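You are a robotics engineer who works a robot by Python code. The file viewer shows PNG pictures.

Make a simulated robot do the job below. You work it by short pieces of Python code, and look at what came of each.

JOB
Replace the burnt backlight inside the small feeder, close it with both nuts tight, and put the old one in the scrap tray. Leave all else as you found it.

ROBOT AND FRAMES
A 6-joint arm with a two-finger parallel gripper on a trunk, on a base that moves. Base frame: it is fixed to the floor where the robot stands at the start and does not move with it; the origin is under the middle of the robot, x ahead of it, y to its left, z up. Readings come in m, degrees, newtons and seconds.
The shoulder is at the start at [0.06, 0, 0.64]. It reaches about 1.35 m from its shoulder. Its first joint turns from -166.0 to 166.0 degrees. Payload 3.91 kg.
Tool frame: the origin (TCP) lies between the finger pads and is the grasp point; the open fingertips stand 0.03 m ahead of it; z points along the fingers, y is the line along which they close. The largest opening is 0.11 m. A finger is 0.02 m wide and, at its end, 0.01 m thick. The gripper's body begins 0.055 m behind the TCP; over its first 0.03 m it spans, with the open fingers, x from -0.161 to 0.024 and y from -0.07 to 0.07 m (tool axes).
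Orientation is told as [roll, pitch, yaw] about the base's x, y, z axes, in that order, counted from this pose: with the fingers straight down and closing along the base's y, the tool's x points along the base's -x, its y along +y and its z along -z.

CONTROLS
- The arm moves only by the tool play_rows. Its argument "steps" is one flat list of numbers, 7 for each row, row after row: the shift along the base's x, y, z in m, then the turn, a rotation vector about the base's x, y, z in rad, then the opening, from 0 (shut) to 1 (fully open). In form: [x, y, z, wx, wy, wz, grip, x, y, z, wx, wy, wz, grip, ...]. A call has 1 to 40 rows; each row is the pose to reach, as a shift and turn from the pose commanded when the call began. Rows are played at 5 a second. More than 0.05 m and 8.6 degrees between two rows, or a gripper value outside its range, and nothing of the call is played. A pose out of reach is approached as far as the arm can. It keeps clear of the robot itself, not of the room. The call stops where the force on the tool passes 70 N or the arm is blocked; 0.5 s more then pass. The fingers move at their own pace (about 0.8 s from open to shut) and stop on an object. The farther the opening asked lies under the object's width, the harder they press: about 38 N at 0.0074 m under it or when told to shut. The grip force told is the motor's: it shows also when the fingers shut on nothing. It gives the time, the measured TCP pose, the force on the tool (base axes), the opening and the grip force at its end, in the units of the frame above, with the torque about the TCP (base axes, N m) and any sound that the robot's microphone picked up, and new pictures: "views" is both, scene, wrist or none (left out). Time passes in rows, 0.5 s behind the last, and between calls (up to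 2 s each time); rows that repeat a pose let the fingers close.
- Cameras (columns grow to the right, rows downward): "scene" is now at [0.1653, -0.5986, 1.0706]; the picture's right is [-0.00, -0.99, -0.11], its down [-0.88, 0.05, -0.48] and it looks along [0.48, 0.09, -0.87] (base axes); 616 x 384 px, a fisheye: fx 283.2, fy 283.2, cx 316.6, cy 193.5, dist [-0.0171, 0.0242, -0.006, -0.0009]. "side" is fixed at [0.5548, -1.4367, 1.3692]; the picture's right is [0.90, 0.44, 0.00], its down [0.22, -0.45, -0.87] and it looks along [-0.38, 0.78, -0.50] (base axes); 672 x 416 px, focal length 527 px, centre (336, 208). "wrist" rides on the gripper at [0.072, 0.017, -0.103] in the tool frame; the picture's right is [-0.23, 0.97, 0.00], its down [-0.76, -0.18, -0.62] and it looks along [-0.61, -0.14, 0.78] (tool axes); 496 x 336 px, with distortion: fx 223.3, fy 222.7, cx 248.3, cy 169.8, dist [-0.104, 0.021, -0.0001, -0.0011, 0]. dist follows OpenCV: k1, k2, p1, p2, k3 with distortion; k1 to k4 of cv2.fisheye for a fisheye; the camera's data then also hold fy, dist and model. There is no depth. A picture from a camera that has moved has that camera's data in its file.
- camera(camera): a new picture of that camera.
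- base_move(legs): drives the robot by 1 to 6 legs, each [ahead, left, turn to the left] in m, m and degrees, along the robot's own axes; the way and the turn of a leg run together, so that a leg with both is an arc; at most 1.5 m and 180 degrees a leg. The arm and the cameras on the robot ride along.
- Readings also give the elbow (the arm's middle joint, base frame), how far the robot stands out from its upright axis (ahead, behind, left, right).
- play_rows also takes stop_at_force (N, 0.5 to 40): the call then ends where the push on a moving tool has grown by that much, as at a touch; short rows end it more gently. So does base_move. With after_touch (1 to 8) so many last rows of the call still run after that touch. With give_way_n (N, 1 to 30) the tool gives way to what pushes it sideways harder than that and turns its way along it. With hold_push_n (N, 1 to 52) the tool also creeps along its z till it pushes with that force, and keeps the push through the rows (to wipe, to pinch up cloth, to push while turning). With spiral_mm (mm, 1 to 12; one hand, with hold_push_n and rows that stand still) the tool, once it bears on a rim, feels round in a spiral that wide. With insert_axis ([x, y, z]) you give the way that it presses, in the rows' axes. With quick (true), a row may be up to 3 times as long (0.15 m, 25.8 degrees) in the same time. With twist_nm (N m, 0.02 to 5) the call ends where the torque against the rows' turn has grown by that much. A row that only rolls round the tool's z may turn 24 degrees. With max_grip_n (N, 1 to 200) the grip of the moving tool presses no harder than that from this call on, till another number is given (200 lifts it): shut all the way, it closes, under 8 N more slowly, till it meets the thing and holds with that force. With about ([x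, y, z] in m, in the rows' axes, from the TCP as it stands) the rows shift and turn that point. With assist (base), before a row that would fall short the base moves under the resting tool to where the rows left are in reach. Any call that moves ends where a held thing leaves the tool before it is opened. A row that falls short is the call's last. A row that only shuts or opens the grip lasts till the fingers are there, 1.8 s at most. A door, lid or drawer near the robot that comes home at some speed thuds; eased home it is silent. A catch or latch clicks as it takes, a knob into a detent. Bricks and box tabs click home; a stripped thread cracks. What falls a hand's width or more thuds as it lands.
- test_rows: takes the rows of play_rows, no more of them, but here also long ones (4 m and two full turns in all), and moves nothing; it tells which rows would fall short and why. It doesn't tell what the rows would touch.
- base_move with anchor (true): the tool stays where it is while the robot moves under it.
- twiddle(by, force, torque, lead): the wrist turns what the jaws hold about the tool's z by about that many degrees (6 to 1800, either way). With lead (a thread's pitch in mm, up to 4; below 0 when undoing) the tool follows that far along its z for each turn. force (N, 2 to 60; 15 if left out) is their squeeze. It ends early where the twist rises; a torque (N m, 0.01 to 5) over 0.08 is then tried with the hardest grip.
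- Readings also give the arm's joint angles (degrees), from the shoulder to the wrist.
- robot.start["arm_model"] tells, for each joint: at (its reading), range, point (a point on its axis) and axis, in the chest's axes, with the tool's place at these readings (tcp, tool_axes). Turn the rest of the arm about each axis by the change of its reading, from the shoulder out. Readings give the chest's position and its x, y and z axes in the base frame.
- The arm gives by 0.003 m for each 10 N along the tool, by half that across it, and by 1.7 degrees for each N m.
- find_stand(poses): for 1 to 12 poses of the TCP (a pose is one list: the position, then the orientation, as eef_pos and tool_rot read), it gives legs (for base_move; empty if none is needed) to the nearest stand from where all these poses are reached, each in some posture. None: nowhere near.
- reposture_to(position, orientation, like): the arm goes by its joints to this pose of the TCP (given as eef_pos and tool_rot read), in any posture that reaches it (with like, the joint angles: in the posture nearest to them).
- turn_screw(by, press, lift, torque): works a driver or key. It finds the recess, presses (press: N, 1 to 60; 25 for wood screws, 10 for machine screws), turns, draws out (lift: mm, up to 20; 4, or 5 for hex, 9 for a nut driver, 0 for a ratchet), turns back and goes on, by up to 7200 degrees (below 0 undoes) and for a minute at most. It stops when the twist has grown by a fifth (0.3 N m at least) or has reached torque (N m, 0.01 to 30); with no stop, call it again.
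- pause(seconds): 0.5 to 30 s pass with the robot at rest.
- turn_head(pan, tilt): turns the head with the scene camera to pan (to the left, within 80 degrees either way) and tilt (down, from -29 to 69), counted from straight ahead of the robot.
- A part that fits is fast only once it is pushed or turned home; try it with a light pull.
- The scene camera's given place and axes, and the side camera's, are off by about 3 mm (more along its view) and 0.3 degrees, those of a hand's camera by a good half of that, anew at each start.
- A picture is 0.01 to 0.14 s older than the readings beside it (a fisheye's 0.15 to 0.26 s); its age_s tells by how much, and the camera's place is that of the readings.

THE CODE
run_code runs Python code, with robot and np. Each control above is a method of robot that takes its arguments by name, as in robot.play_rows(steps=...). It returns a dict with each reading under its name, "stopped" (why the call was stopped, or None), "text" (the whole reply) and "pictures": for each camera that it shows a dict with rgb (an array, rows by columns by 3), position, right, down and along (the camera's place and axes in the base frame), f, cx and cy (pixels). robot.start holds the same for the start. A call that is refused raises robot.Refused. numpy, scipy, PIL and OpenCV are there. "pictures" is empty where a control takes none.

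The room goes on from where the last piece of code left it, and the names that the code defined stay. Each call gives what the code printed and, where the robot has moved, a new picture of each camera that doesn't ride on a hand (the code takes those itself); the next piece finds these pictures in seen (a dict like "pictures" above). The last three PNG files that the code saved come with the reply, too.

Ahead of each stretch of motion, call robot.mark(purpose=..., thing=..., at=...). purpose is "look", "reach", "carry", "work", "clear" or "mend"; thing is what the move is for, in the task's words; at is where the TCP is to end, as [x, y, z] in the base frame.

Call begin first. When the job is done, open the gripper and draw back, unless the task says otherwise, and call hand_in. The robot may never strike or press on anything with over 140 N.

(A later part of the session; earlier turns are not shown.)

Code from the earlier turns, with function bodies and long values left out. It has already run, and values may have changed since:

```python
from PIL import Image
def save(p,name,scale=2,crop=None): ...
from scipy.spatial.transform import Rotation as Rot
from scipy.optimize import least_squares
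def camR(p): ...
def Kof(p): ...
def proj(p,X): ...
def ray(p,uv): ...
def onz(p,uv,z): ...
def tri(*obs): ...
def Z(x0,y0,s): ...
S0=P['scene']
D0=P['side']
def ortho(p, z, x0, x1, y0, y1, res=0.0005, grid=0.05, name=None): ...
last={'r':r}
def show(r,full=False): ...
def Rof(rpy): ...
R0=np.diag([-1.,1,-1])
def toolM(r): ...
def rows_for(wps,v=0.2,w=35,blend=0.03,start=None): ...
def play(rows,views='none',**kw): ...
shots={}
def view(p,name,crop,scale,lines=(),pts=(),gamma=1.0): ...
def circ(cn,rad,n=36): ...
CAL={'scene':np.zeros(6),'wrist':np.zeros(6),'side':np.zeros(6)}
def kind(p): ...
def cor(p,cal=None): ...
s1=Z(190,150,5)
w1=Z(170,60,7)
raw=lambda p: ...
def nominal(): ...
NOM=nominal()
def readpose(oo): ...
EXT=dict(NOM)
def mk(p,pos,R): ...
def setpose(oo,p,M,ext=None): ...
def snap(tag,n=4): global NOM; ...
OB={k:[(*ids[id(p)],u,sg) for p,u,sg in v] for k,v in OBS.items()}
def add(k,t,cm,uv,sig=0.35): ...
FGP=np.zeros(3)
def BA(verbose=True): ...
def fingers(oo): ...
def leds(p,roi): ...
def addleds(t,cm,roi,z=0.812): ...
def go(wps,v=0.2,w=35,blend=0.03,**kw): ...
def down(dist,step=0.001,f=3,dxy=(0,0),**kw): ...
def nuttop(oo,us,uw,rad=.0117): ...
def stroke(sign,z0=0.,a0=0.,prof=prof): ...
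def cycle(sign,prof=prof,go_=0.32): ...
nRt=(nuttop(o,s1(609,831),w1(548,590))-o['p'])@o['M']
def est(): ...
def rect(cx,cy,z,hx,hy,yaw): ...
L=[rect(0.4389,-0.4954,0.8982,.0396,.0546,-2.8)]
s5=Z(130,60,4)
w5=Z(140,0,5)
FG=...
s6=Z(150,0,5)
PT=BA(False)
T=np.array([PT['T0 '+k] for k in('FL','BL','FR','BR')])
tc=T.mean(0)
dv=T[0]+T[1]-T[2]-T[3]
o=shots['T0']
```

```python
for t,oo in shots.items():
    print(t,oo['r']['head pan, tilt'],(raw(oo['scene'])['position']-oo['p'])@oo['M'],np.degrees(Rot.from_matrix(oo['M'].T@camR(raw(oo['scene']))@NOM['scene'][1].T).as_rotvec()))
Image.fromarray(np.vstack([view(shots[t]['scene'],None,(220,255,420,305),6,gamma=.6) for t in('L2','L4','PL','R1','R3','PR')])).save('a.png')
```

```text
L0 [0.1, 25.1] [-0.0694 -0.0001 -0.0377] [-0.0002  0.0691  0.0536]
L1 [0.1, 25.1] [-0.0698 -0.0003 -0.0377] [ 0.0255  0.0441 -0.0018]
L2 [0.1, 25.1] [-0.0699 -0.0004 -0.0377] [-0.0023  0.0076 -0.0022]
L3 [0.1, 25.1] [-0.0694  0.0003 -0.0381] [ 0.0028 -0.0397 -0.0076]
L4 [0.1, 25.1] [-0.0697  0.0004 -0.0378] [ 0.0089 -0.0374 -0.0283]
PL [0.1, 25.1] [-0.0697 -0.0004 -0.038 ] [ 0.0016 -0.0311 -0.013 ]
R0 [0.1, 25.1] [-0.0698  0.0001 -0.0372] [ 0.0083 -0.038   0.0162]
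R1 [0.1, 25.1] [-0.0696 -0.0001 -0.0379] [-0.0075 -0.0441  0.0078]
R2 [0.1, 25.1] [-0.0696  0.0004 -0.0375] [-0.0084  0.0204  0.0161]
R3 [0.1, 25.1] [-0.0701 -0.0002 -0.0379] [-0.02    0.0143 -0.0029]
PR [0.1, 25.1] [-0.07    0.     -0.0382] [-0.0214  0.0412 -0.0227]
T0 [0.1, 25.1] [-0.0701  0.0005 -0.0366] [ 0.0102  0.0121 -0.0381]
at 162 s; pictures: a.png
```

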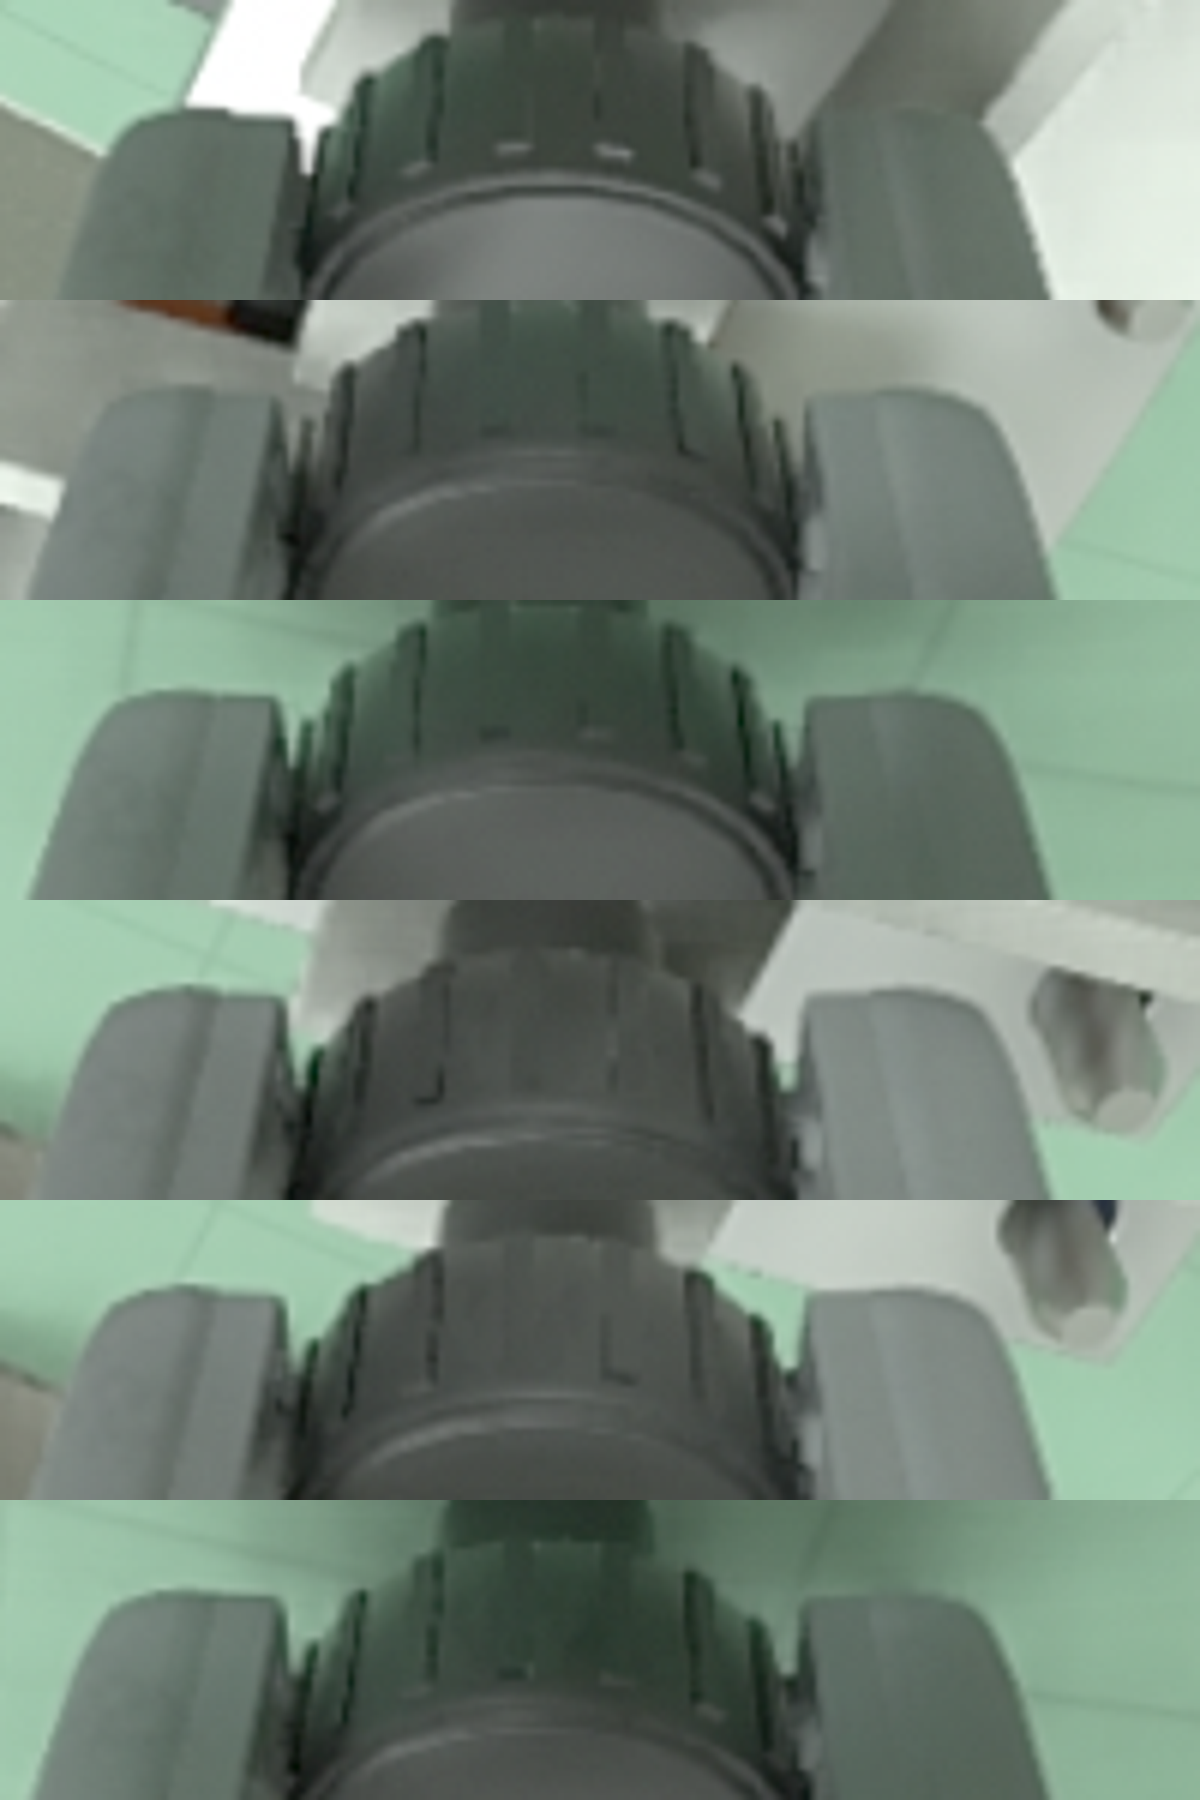

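```python
WOFF=np.zeros(4)
rv=lambda v:Rot.from_rotvec(v).as_matrix()
def camof(oo,cm,p,M,ext,wo):
    pos,R=p+M@ext[cm][0],M@ext[cm][1]
    if cm=='scene': pos=pos+[wo[0],wo[1],0]; R=rv([wo[2],wo[3],0])@R
    return mk(oo[cm],pos,R)
def setpose(oo,p,M):
    oo['p'],oo['M']=p,M
    for cm in EXT: oo[cm]=camof(oo,cm,p,M,EXT,WOFF)
FG+=[('R0','scene',(-1,1),s1(303,618)),('R0','scene',(1,1),s1(341,820)),('R0','scene',(-1,-1),s1(957,617)),('R0','scene',(1,-1),s1(918,820))]
def BA(verbose=True):
    keys=[k for k in OB if len(OB[k])>1]; tags=sorted({t for k in keys for t,*_ in OB[k]}-{'S0'})
    RP={t:readpose(shots[t]) for t in tags}; n0=31+6*len(tags)
    def cams(x):
        ext={cm:(NOM[cm][0]+NOM[cm][1]@x[6*i:6*i+3],NOM[cm][1]@rv(x[6*i+3:6*i+6])) for i,cm in enumerate(('scene','wrist'))}
        C={('S0','side'):cor(D0,{'side':x[12:18]}),('S0','scene'):cor(S0,{'scene':x[18:24]})};TP={}
        for i,t in enumerate(tags):
            d=x[31+6*i:37+6*i]; p,M=RP[t][0]+d[:3],rv(d[3:])@RP[t][1]; TP[t]=(p,M)
            for cm in ext: C[t,cm]=camof(shots[t],cm,p,M,ext,x[27:31])
        return ext,C,TP
    _,C,_=cams(np.zeros(n0)); X0=np.array([tri(*[(C[t,cm],u) for t,cm,u,_ in OB[k]])[0] for k in keys])
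    grp={}
    for i,k in enumerate(keys):
        for t,cm,u,sg in OB[k]: grp.setdefault((t,cm),[]).append((i,*u,sg))
    grp={k:np.array(v) for k,v in grp.items()}
    def res(x):
        ext,C,TP=cams(x);fg=x[24:27];X=x[n0:].reshape(-1,3);out=[]
        for k,g in grp.items(): out+=list(((proj(C[k],X[g[:,0].astype(int)])-g[:,1:3])/g[:,3:]).ravel())
        for t,cm,(sx,sy),u in FG:
            Xf=TP[t][1]@[sx*(.01+fg[0]),sy*(shots[t]['r']['opening']/2+fg[1]),.03+fg[2]]+TP[t][0]; out+=list((proj(C[t,cm],Xf)[0]-u)/0.4)
        out+=list(x[:6]/[.002,.002,.003,.005,.005,.005])+list(x[6:12]/[.0012,.0012,.002,.0035,.0035,.0035])+list(x[12:18]/[.002,.002,.004,.005,.005,.005])+list(x[18:24]/([.002]*3+[.005]*3))+list(fg/[.0005,.001,.0003])+list(x[27:31]/[.002,.002,.004,.004])
        out+=list((x[31:n0].reshape(-1,6)/([.0004]*3+[.0012]*3)).ravel())
        return np.array(out)
    s=least_squares(res,np.r_[np.zeros(n0),X0.ravel()],loss='soft_l1',x_scale=0.001,max_nfev=25)
    ext,C,TP=cams(s.x); EXT.update(ext); CAL['side']=s.x[12:18]; FGP[:]=s.x[24:27]; WOFF[:]=s.x[27:31]; X=s.x[n0:].reshape(-1,3)
    for t in shots: setpose(shots[t],*(TP[t] if t in TP else readpose(shots[t])))
    print('rms',np.sqrt(np.mean(s.fun**2)),s.x[:24].reshape(4,6),'fing',FGP,'woff',WOFF,{t:TP[t][0]-RP[t][0] for t in TP})
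    return dict(zip(keys,X))
PT=BA(False)
for k in PT:
    if k.startswith(('T0','stud','pin','led','plateT')): print(k,PT[k],[np.round(proj(shots[t][cm],PT[k])[0]-u,1).tolist() for t,cm,u,_ in OB[k] if t!='S0'])
T=np.array([PT['T0 '+k] for k in('FL','BL','FR','BR')]); tc=T.mean(0); dv=T[0]+T[1]-T[2]-T[3]
o=shots['T0']; print(tc,tc-o['p'],np.degrees(np.arctan2(dv[1],dv[0])),est())
print([np.round(proj(shots[t][cm],shots[t]['M']@[sx*(.01+FGP[0]),sy*(shots[t]['r']['opening']/2+FGP[1]),.03+FGP[2]]+shots[t]['p'])[0]-u,1).tolist() for t,cm,(sx,sy),u in FG])
```

```text
rms 0.7228886332144756 [[ 0.0012  0.002   0.0014  0.0078  0.0002  0.0027]
 [ 0.0003 -0.0016  0.0013  0.0011  0.0035 -0.0012]
 [ 0.0006 -0.0001 -0.0006 -0.0003 -0.0024 -0.0003]
 [ 0.002   0.0016 -0.0003 -0.      0.0036  0.0008]] fing [-0.0003  0.0008 -0.0001] woff [ 0.001   0.0002 -0.0033 -0.0013] {'L0': array([ 0.0002, -0.0007, -0.0002]), 'L1': array([-0.0009,  0.0001,  0.0002]), 'L4': array([-0.    ,  0.0001, -0.0009]), 'R0': array([-0.0003, -0.0001,  0.0013]), 'R3': array([ 0.0002,  0.    , -0.001 ]), 'T0': array([0.0004, 0.0004, 0.0009])}
pin BL [ 0.4909 -0.4205  0.8784] [[-0.1, 0.2], [-0.0, 0.2], [-0.0, -0.3], [-0.1, -0.2], [0.4, 0.1]]
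pin BR [ 0.4834 -0.5767  0.8784] [[0.1, -0.2], [-0.1, 0.4], [0.1, 0.0], [-0.0, 0.0]]
pin FL [ 0.395  -0.4156  0.8781] [[-0.1, -0.1], [-0.5, 0.3], [0.4, 0.0], [0.1, -0.1], [0.3, 0.3], [0.1, -0.8], [-0.2, -0.3]]
led07 [ 0.5867 -0.297   0.8111] [[-0.0, 0.0], [-0.0, 0.0]]
led37 [ 0.6269 -0.2973  0.8114] [[-0.1, 0.0], [-0.1, 0.1]]
led03 [ 0.5861 -0.3432  0.8113] [[-0.1, 0.0], [-0.0, 0.0], [0.1, 0.1]]
led33 [ 0.6266 -0.3434  0.8114] [[0.0, 0.0], [0.0, -0.0], [0.0, 0.0]]
led00 [ 0.5858 -0.3778  0.8114] [[0.0, 0.0], [-0.0, -0.1], [0.3, -0.0]]
led30 [ 0.6264 -0.378   0.8114] [[0.0, 0.0], [0.0, -0.0], [0.0, -0.0]]
T0 FL [ 0.4027 -0.4387  0.8997] [[-0.1, -0.0], [-0.3, -0.1]]
T0 BL [ 0.48   -0.4424  0.8996] [[0.1, 0.0], [1.5, -0.2]]
T0 FR [ 0.3969 -0.5476  0.8986] [[0.0, 0.0], [0.0, 0.0]]
T0 BR [ 0.4762 -0.5518  0.8978] [[0.4, 0.1], [0.6, -0.2]]
studR [ 0.4357 -0.5694  0.8939] [[0.9, 0.1], [0.3, -0.0]]
pin FR [ 0.3876 -0.5715  0.8786] [[-0.0, -0.1], [-0.3, -0.2], [0.8, -0.0], [1.2, 0.3]]
studL [ 0.4421 -0.4215  0.8954] [[0.0, 0.0], [0.0, -0.0]]
plateT FL [ 0.3815 -0.4014  0.8662] [[-0.0, -0.0], [-0.0, -0.0]]
plateT BL [ 0.5035 -0.4069  0.8666] [[0.1, -0.0], [1.0, -0.4]]
[ 0.439  -0.4951  0.8989] [-0.0007 -0.     -0.0424] 87.48625049200233 {'eef_pos': array([ 0.4396, -0.4951,  0.9414]), 'tool_rot': array([ 0.138 , -0.0688, 86.8867])}
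[[-0.0, 0.3], [0.2, -0.0], [-0.3, 0.2], [-0.0, -0.1], [0.0, -0.2], [0.2, 0.7], [-0.2, -0.2], [-0.3, 0.3], [0.3, -0.1], [-0.1, -0.2], [0.0, -0.2], [-0.7, -0.2], [-0.1, -0.2], [-0.1, 0.9], [0.1, 0.1], [-0.1, 0.1], [-0.4, 0.1], [-0.0, 0.1], [0.5, 1.1], [-0.5, 0.0], [-0.2, -0.3], [0.0, -0.1], [0.5, -0.6]]
at 162 s; pictures: none, as the robot has not moved
```

```python
robot.mark(purpose='reach',thing='feeder tray',at=[0.439,-0.4952,0.912])
rows=rows_for([([0.4389,-0.4953,0.9125],87.3,0.82)],v=0.06,start=est())
rows=np.vstack([rows,np.r_[rows[-1,:6],0.8],np.r_[rows[-1,:6],0]])
play(rows,max_grip_n=15)
o=snap('T1'); save(o['scene'],'a.png',2); save(o['wrist'],'b.png',2)
```

```text
{'clock': 164.8, 'eef_pos': [0.4392, -0.4957, 0.9118], 'tool_rot': [-0.1, 0.2, 87.4], 'force': [-0.1, -0.2, 0.5], 'torque': [0.03, 0.03, 0.01], 'opening': 0.0798, 'grasp_force': 14.6, 'stopped': None} q [52.6, 3.4, 0.0, 103.0, -0.1, 73.2, -140.0]
  >> mean force: [-0.11, -0.08, 0.19]
  >> joints allow a turn about the tool's z of: [310.0, -30.0]
pose [ 0.4392 -0.4948  0.9116] [-0.091   0.2099 87.4171]
at 165 s; pictures: scene, side, a.png, b.png
```

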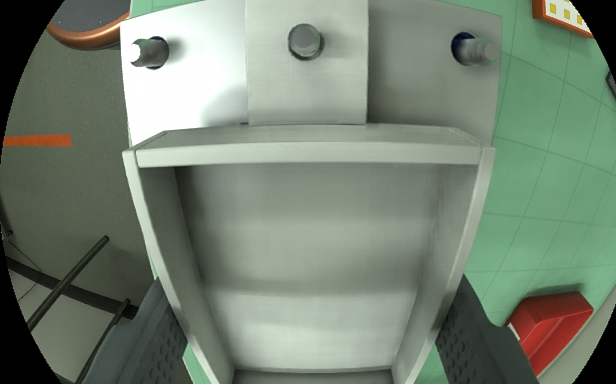

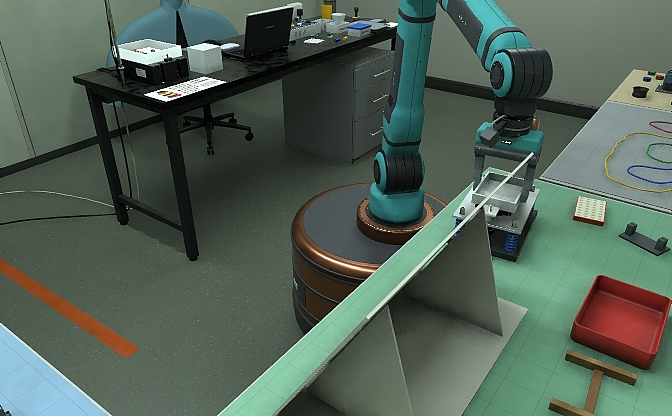

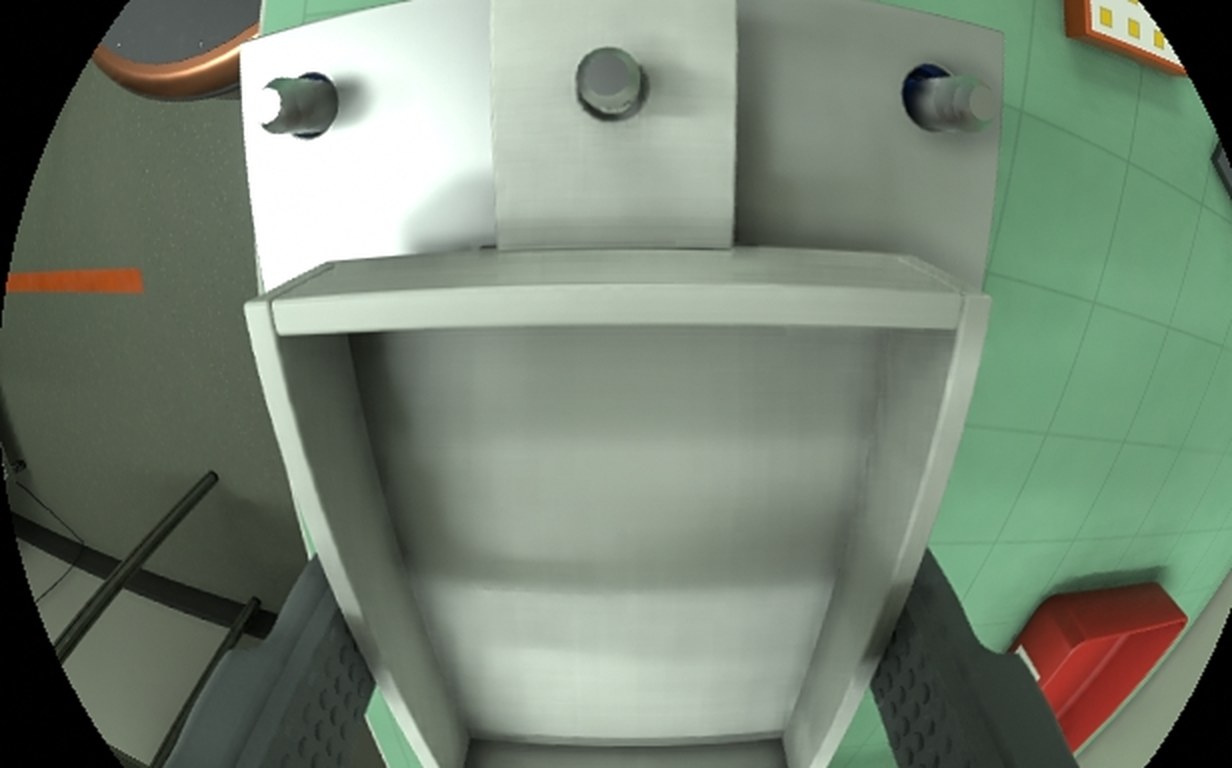

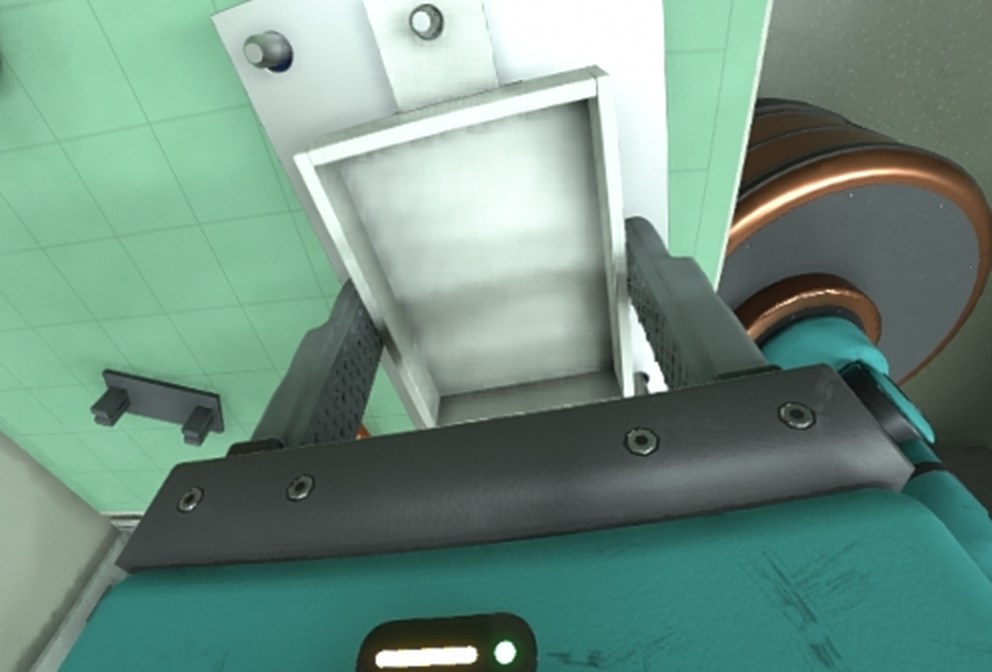

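```python
p_=shots['L1']['scene']; d=ray(p_,s1(1087,168)); t=(PT['tray BL']-p_['position'])[:2]@d[:2]/(d[:2]@d[:2]); zb=(p_['position']+t*d)[2]; print('tray bottom',zb)
robot.mark(purpose='carry',thing='feeder tray',at=[0.60,-0.505,0.836])
r=play([[0,0,z,0,0,0,0] for z in (0.002,0.006,0.011,0.016,0.021)],stop_at_force=4)
o=snap('T2'); save(o['scene'],'a.png',2); save(o['wrist'],'b.png',2); view(o['side'],'c.png',(440,120,600,280),6);
```

```text
tray bottom 0.8783164675838027
{'clock': 166.2, 'eef_pos': [0.4391, -0.4948, 0.9314], 'tool_rot': [-0.1, 0.1, 87.4], 'force': [0.0, 0.2, -2.0], 'torque': [0.01, 0.0, -0.01], 'opening': 0.0797, 'grasp_force': 14.4, 'stopped': None} q [52.7, 3.1, 0.0, 101.2, 0.0, 75.4, -140.1]
  >> joints allow a turn about the tool's z of: [310.0, -30.0]
pose [ 0.4388 -0.4953  0.9318] [-0.0555  0.1158 87.4276]
at 166 s; pictures: scene, side, a.png, b.png, c.png
```

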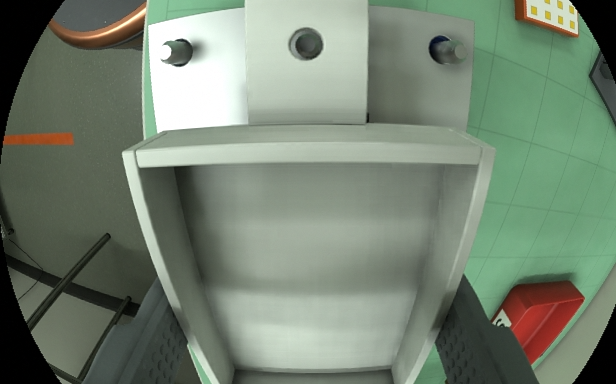

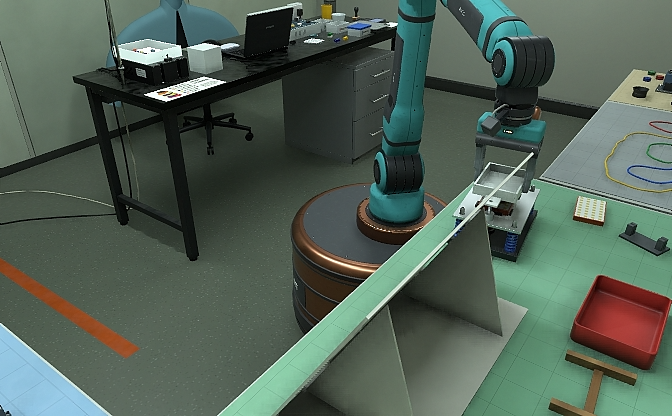

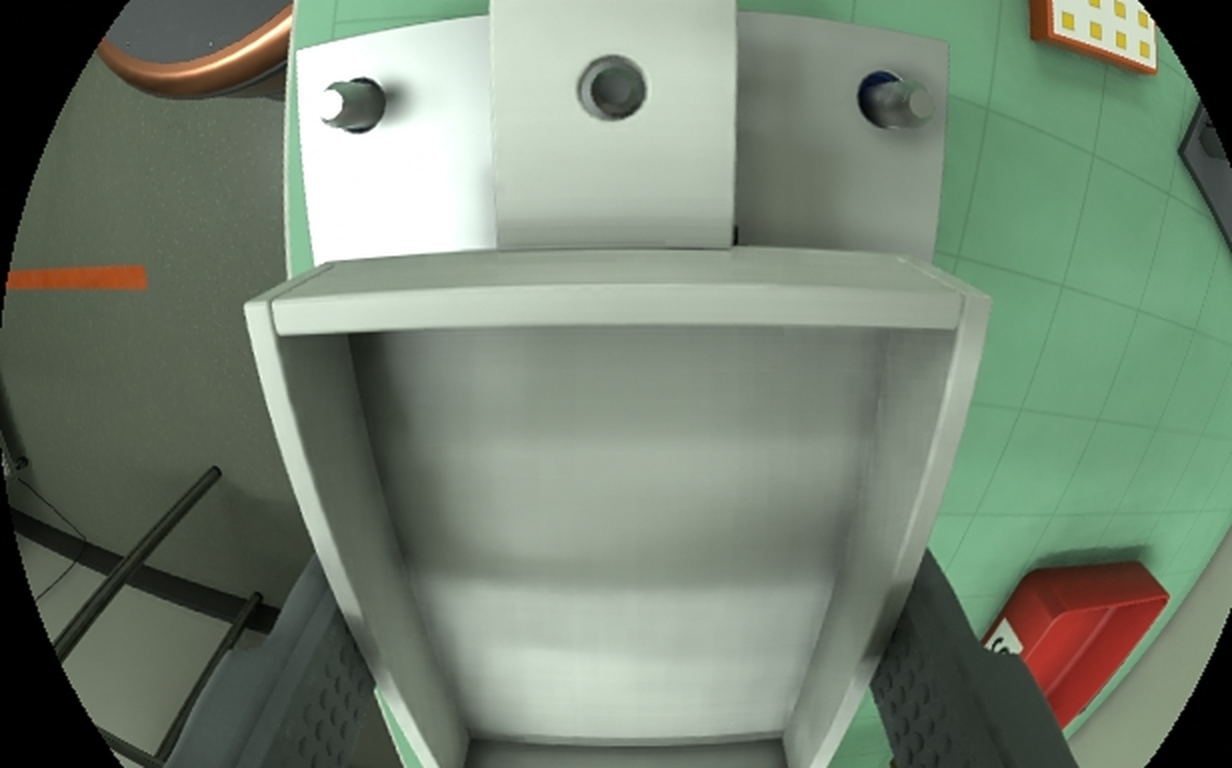

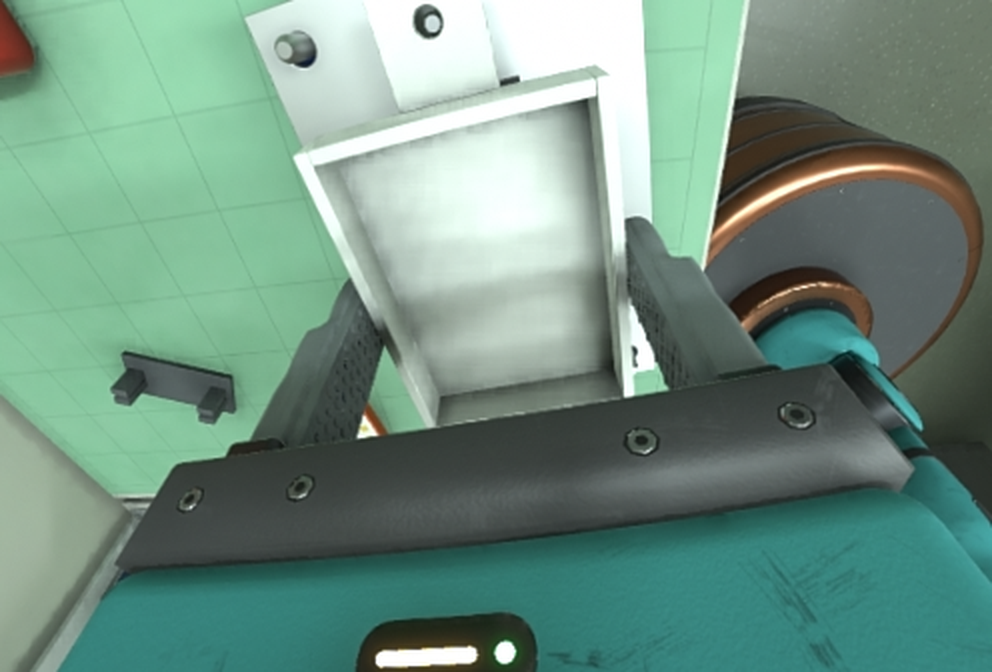

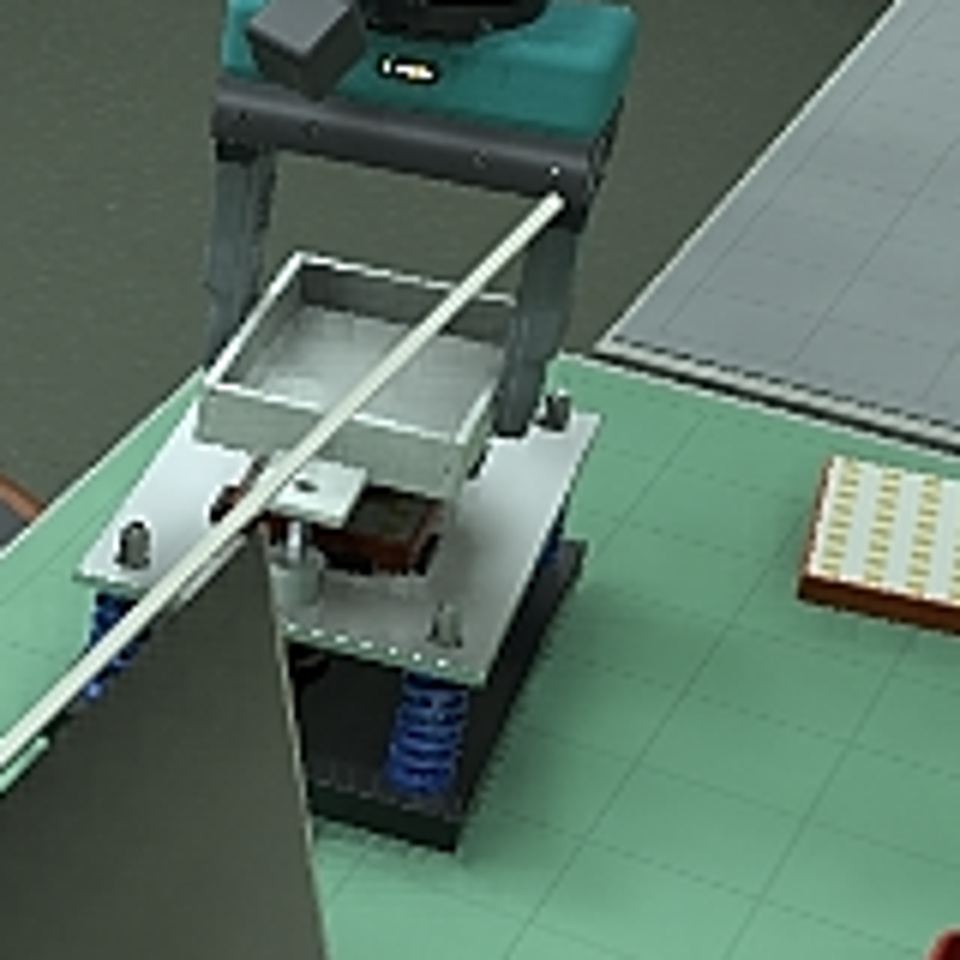

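```python
go([([0.440,-0.4953,0.955],87.4,0),([0.598,-0.505,0.95],87.4,0),([0.60,-0.505,0.841],87.4,0)],v=0.14,blend=0.04)
down(0.011,f=3)
o=snap('T3'); save(o['scene'],'a.png',2); view(o['side'],'c.png',(440,120,672,320),5);
```

```text
{'clock': 169.3, 'eef_pos': [0.5993, -0.5043, 0.8398], 'tool_rot': [0.0, 0.1, 87.4], 'force': [-0.2, 0.7, -0.3], 'torque': [-0.01, 0.0, -0.01], 'opening': 0.0797, 'grasp_force': 14.3, 'stopped': None} q [43.1, 15.7, 0.0, 94.8, -0.1, 69.1, -130.5]
  >> joints allow a turn about the tool's z of: [300.0, -40.0]
{'clock': 171.9, 'eef_pos': [0.5999, -0.5046, 0.8343], 'tool_rot': [-0.1, -0.1, 87.4], 'force': [-0.1, -0.8, -0.3], 'torque': [0.02, -0.02, 0.02], 'opening': 0.0797, 'grasp_force': 14.6, 'stopped': "stopped in row 11: the force on the tool changed by as much as was asked; the commanded pose now lies on the row's line, as far along as the tool got"} q [43.1, 16.0, 0.0, 95.2, 0.1, 68.5, -130.5]
  >> joints allow a turn about the tool's z of: [300.0, -40.0]
  >> stopped in row 11: the force on the tool changed by as much as was asked; the commanded pose now lies on the row's line, as far along as the tool got
pose [ 0.6002 -0.505   0.834 ] [-0.0227 -0.0753 87.3946]
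at 172 s; pictures: scene, side, a.png, c.png
```

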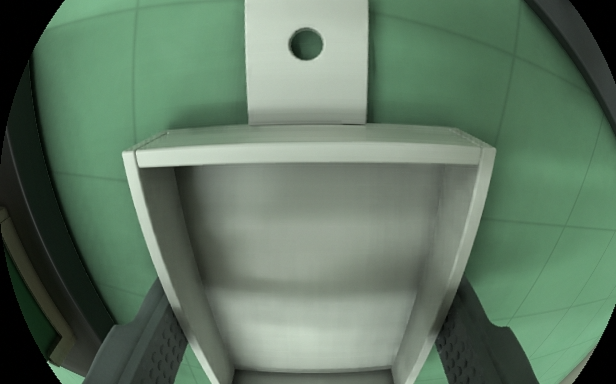

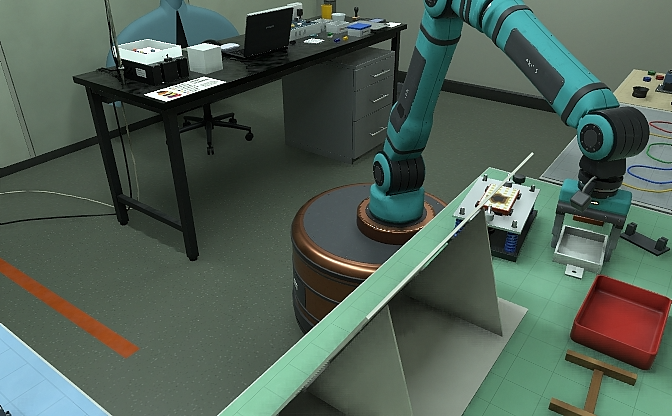

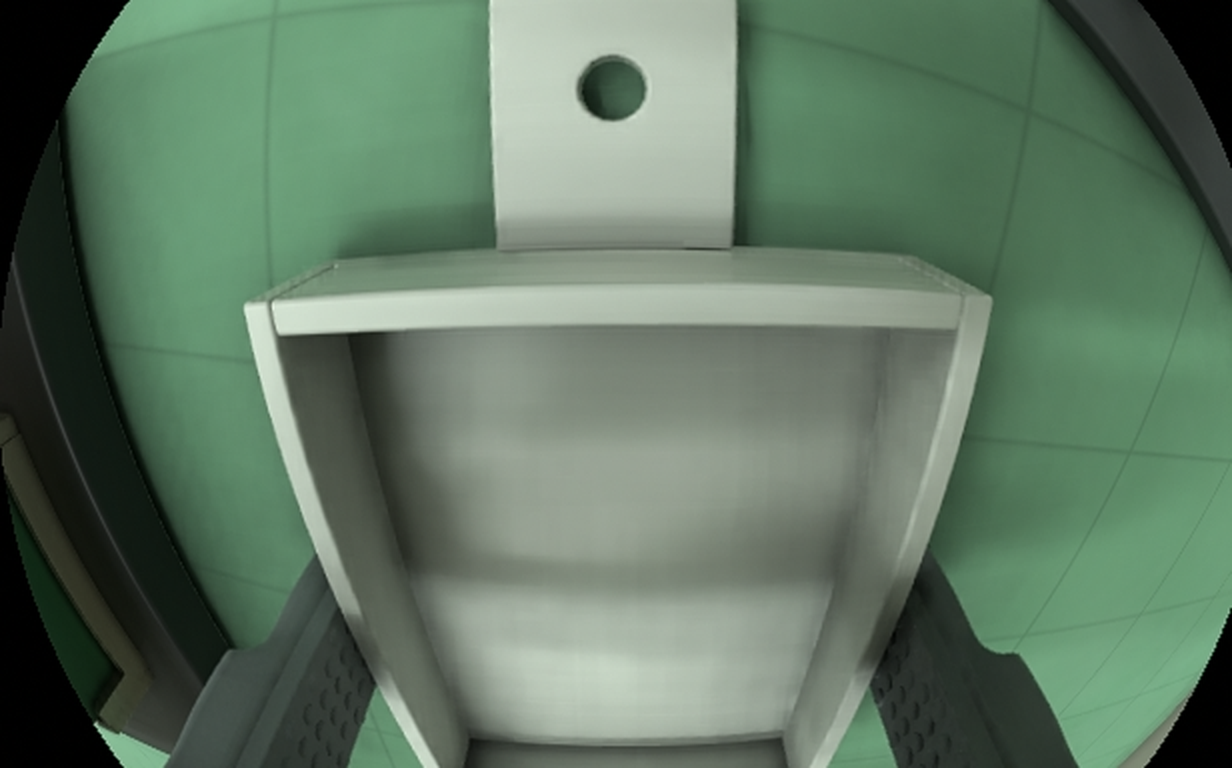

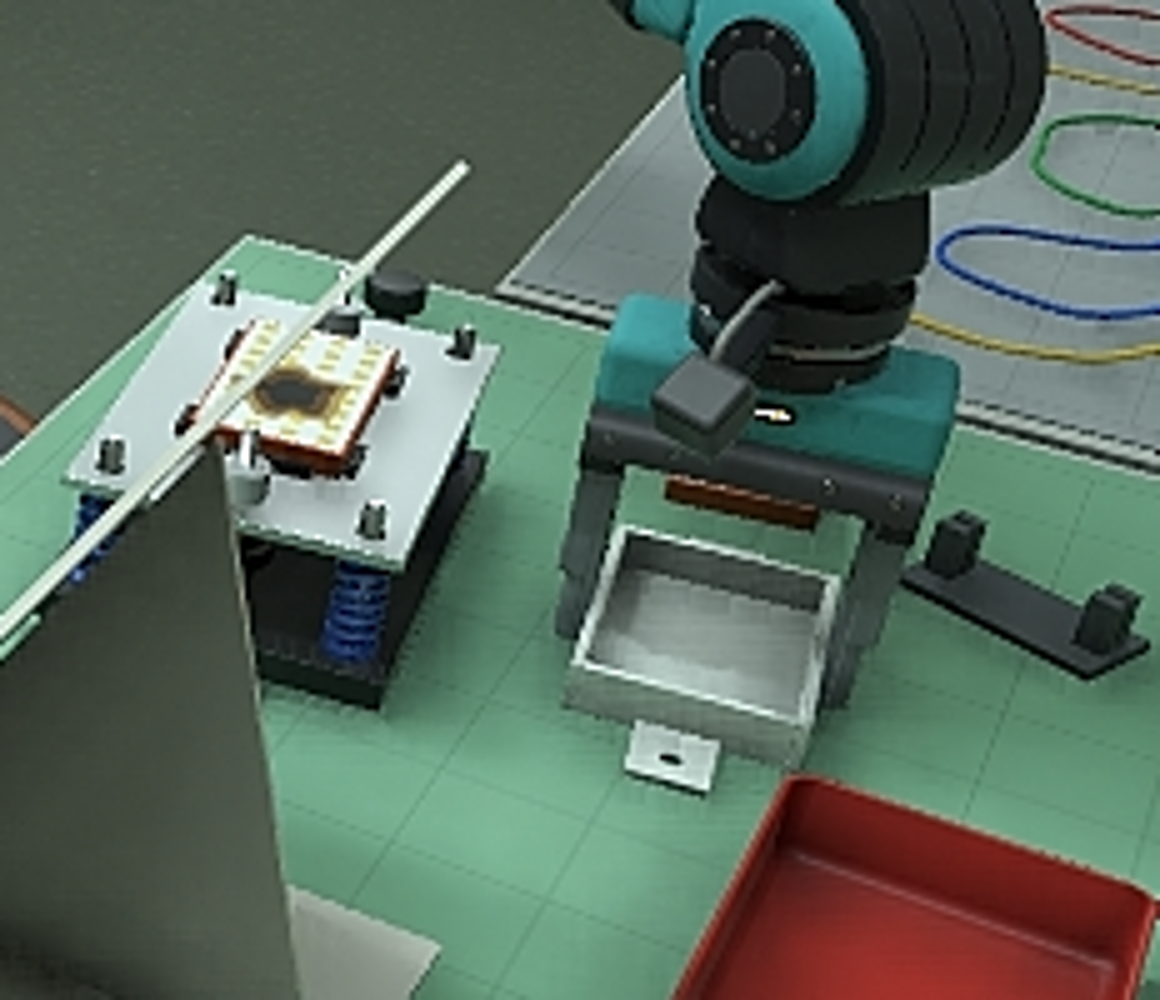

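```python
robot.mark(purpose='clear',thing='feeder tray',at=[0.60,-0.505,0.87])
play([[0,0,0,0,0,0,0.79],[0,0,0,0,0,0,0.85]]); shots['T3']['r2']=last['r']
robot.mark(purpose='reach',thing='burnt backlight',at=[0.439,-0.4953,0.925])
go([([0.60,-0.505,0.87],87.4,0.85),([0.597,-0.505,0.95],87.4,0.8),([0.439,-0.4953,0.955],87.4,0.68),([0.439,-0.4953,0.925],87.4,0.68)],v=0.15,blend=0.035)
o=snap('B0'); view(o['scene'],'a.png',(130,0,500,384),4); view(o['wrist'],'b.png',(140,0,360,220),5);
```

```text
{'clock': 172.9, 'eef_pos': [0.5986, -0.5062, 0.8331], 'tool_rot': [0.1, -0.3, 87.4], 'force': [-0.1, -0.5, -0.4], 'torque': [-0.01, -0.02, 0.03], 'opening': 0.0936, 'grasp_force': 0.0, 'stopped': None} q [43.2, 16.1, 0.0, 95.1, 0.1, 68.7, -130.6]
  >> mean force: [0.1, -0.32, 0.07]
  >> joints allow a turn about the tool's z of: [300.0, -40.0]
{'clock': 176.2, 'eef_pos': [0.4379, -0.4954, 0.9249], 'tool_rot': [0.2, -0.3, 87.4], 'force': [-1.0, 0.5, 0.1], 'torque': [0.02, -0.03, 0.0], 'opening': 0.0737, 'grasp_force': 0.0, 'stopped': None} q [52.7, 3.3, 0.0, 101.7, 0.0, 75.0, -140.1]
  >> joints allow a turn about the tool's z of: [310.0, -30.0]
pose [ 0.4381 -0.4957  0.9245] [ 0.1935 -0.2719 87.3686]
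at 176 s; pictures: scene, side, a.png, b.png
```

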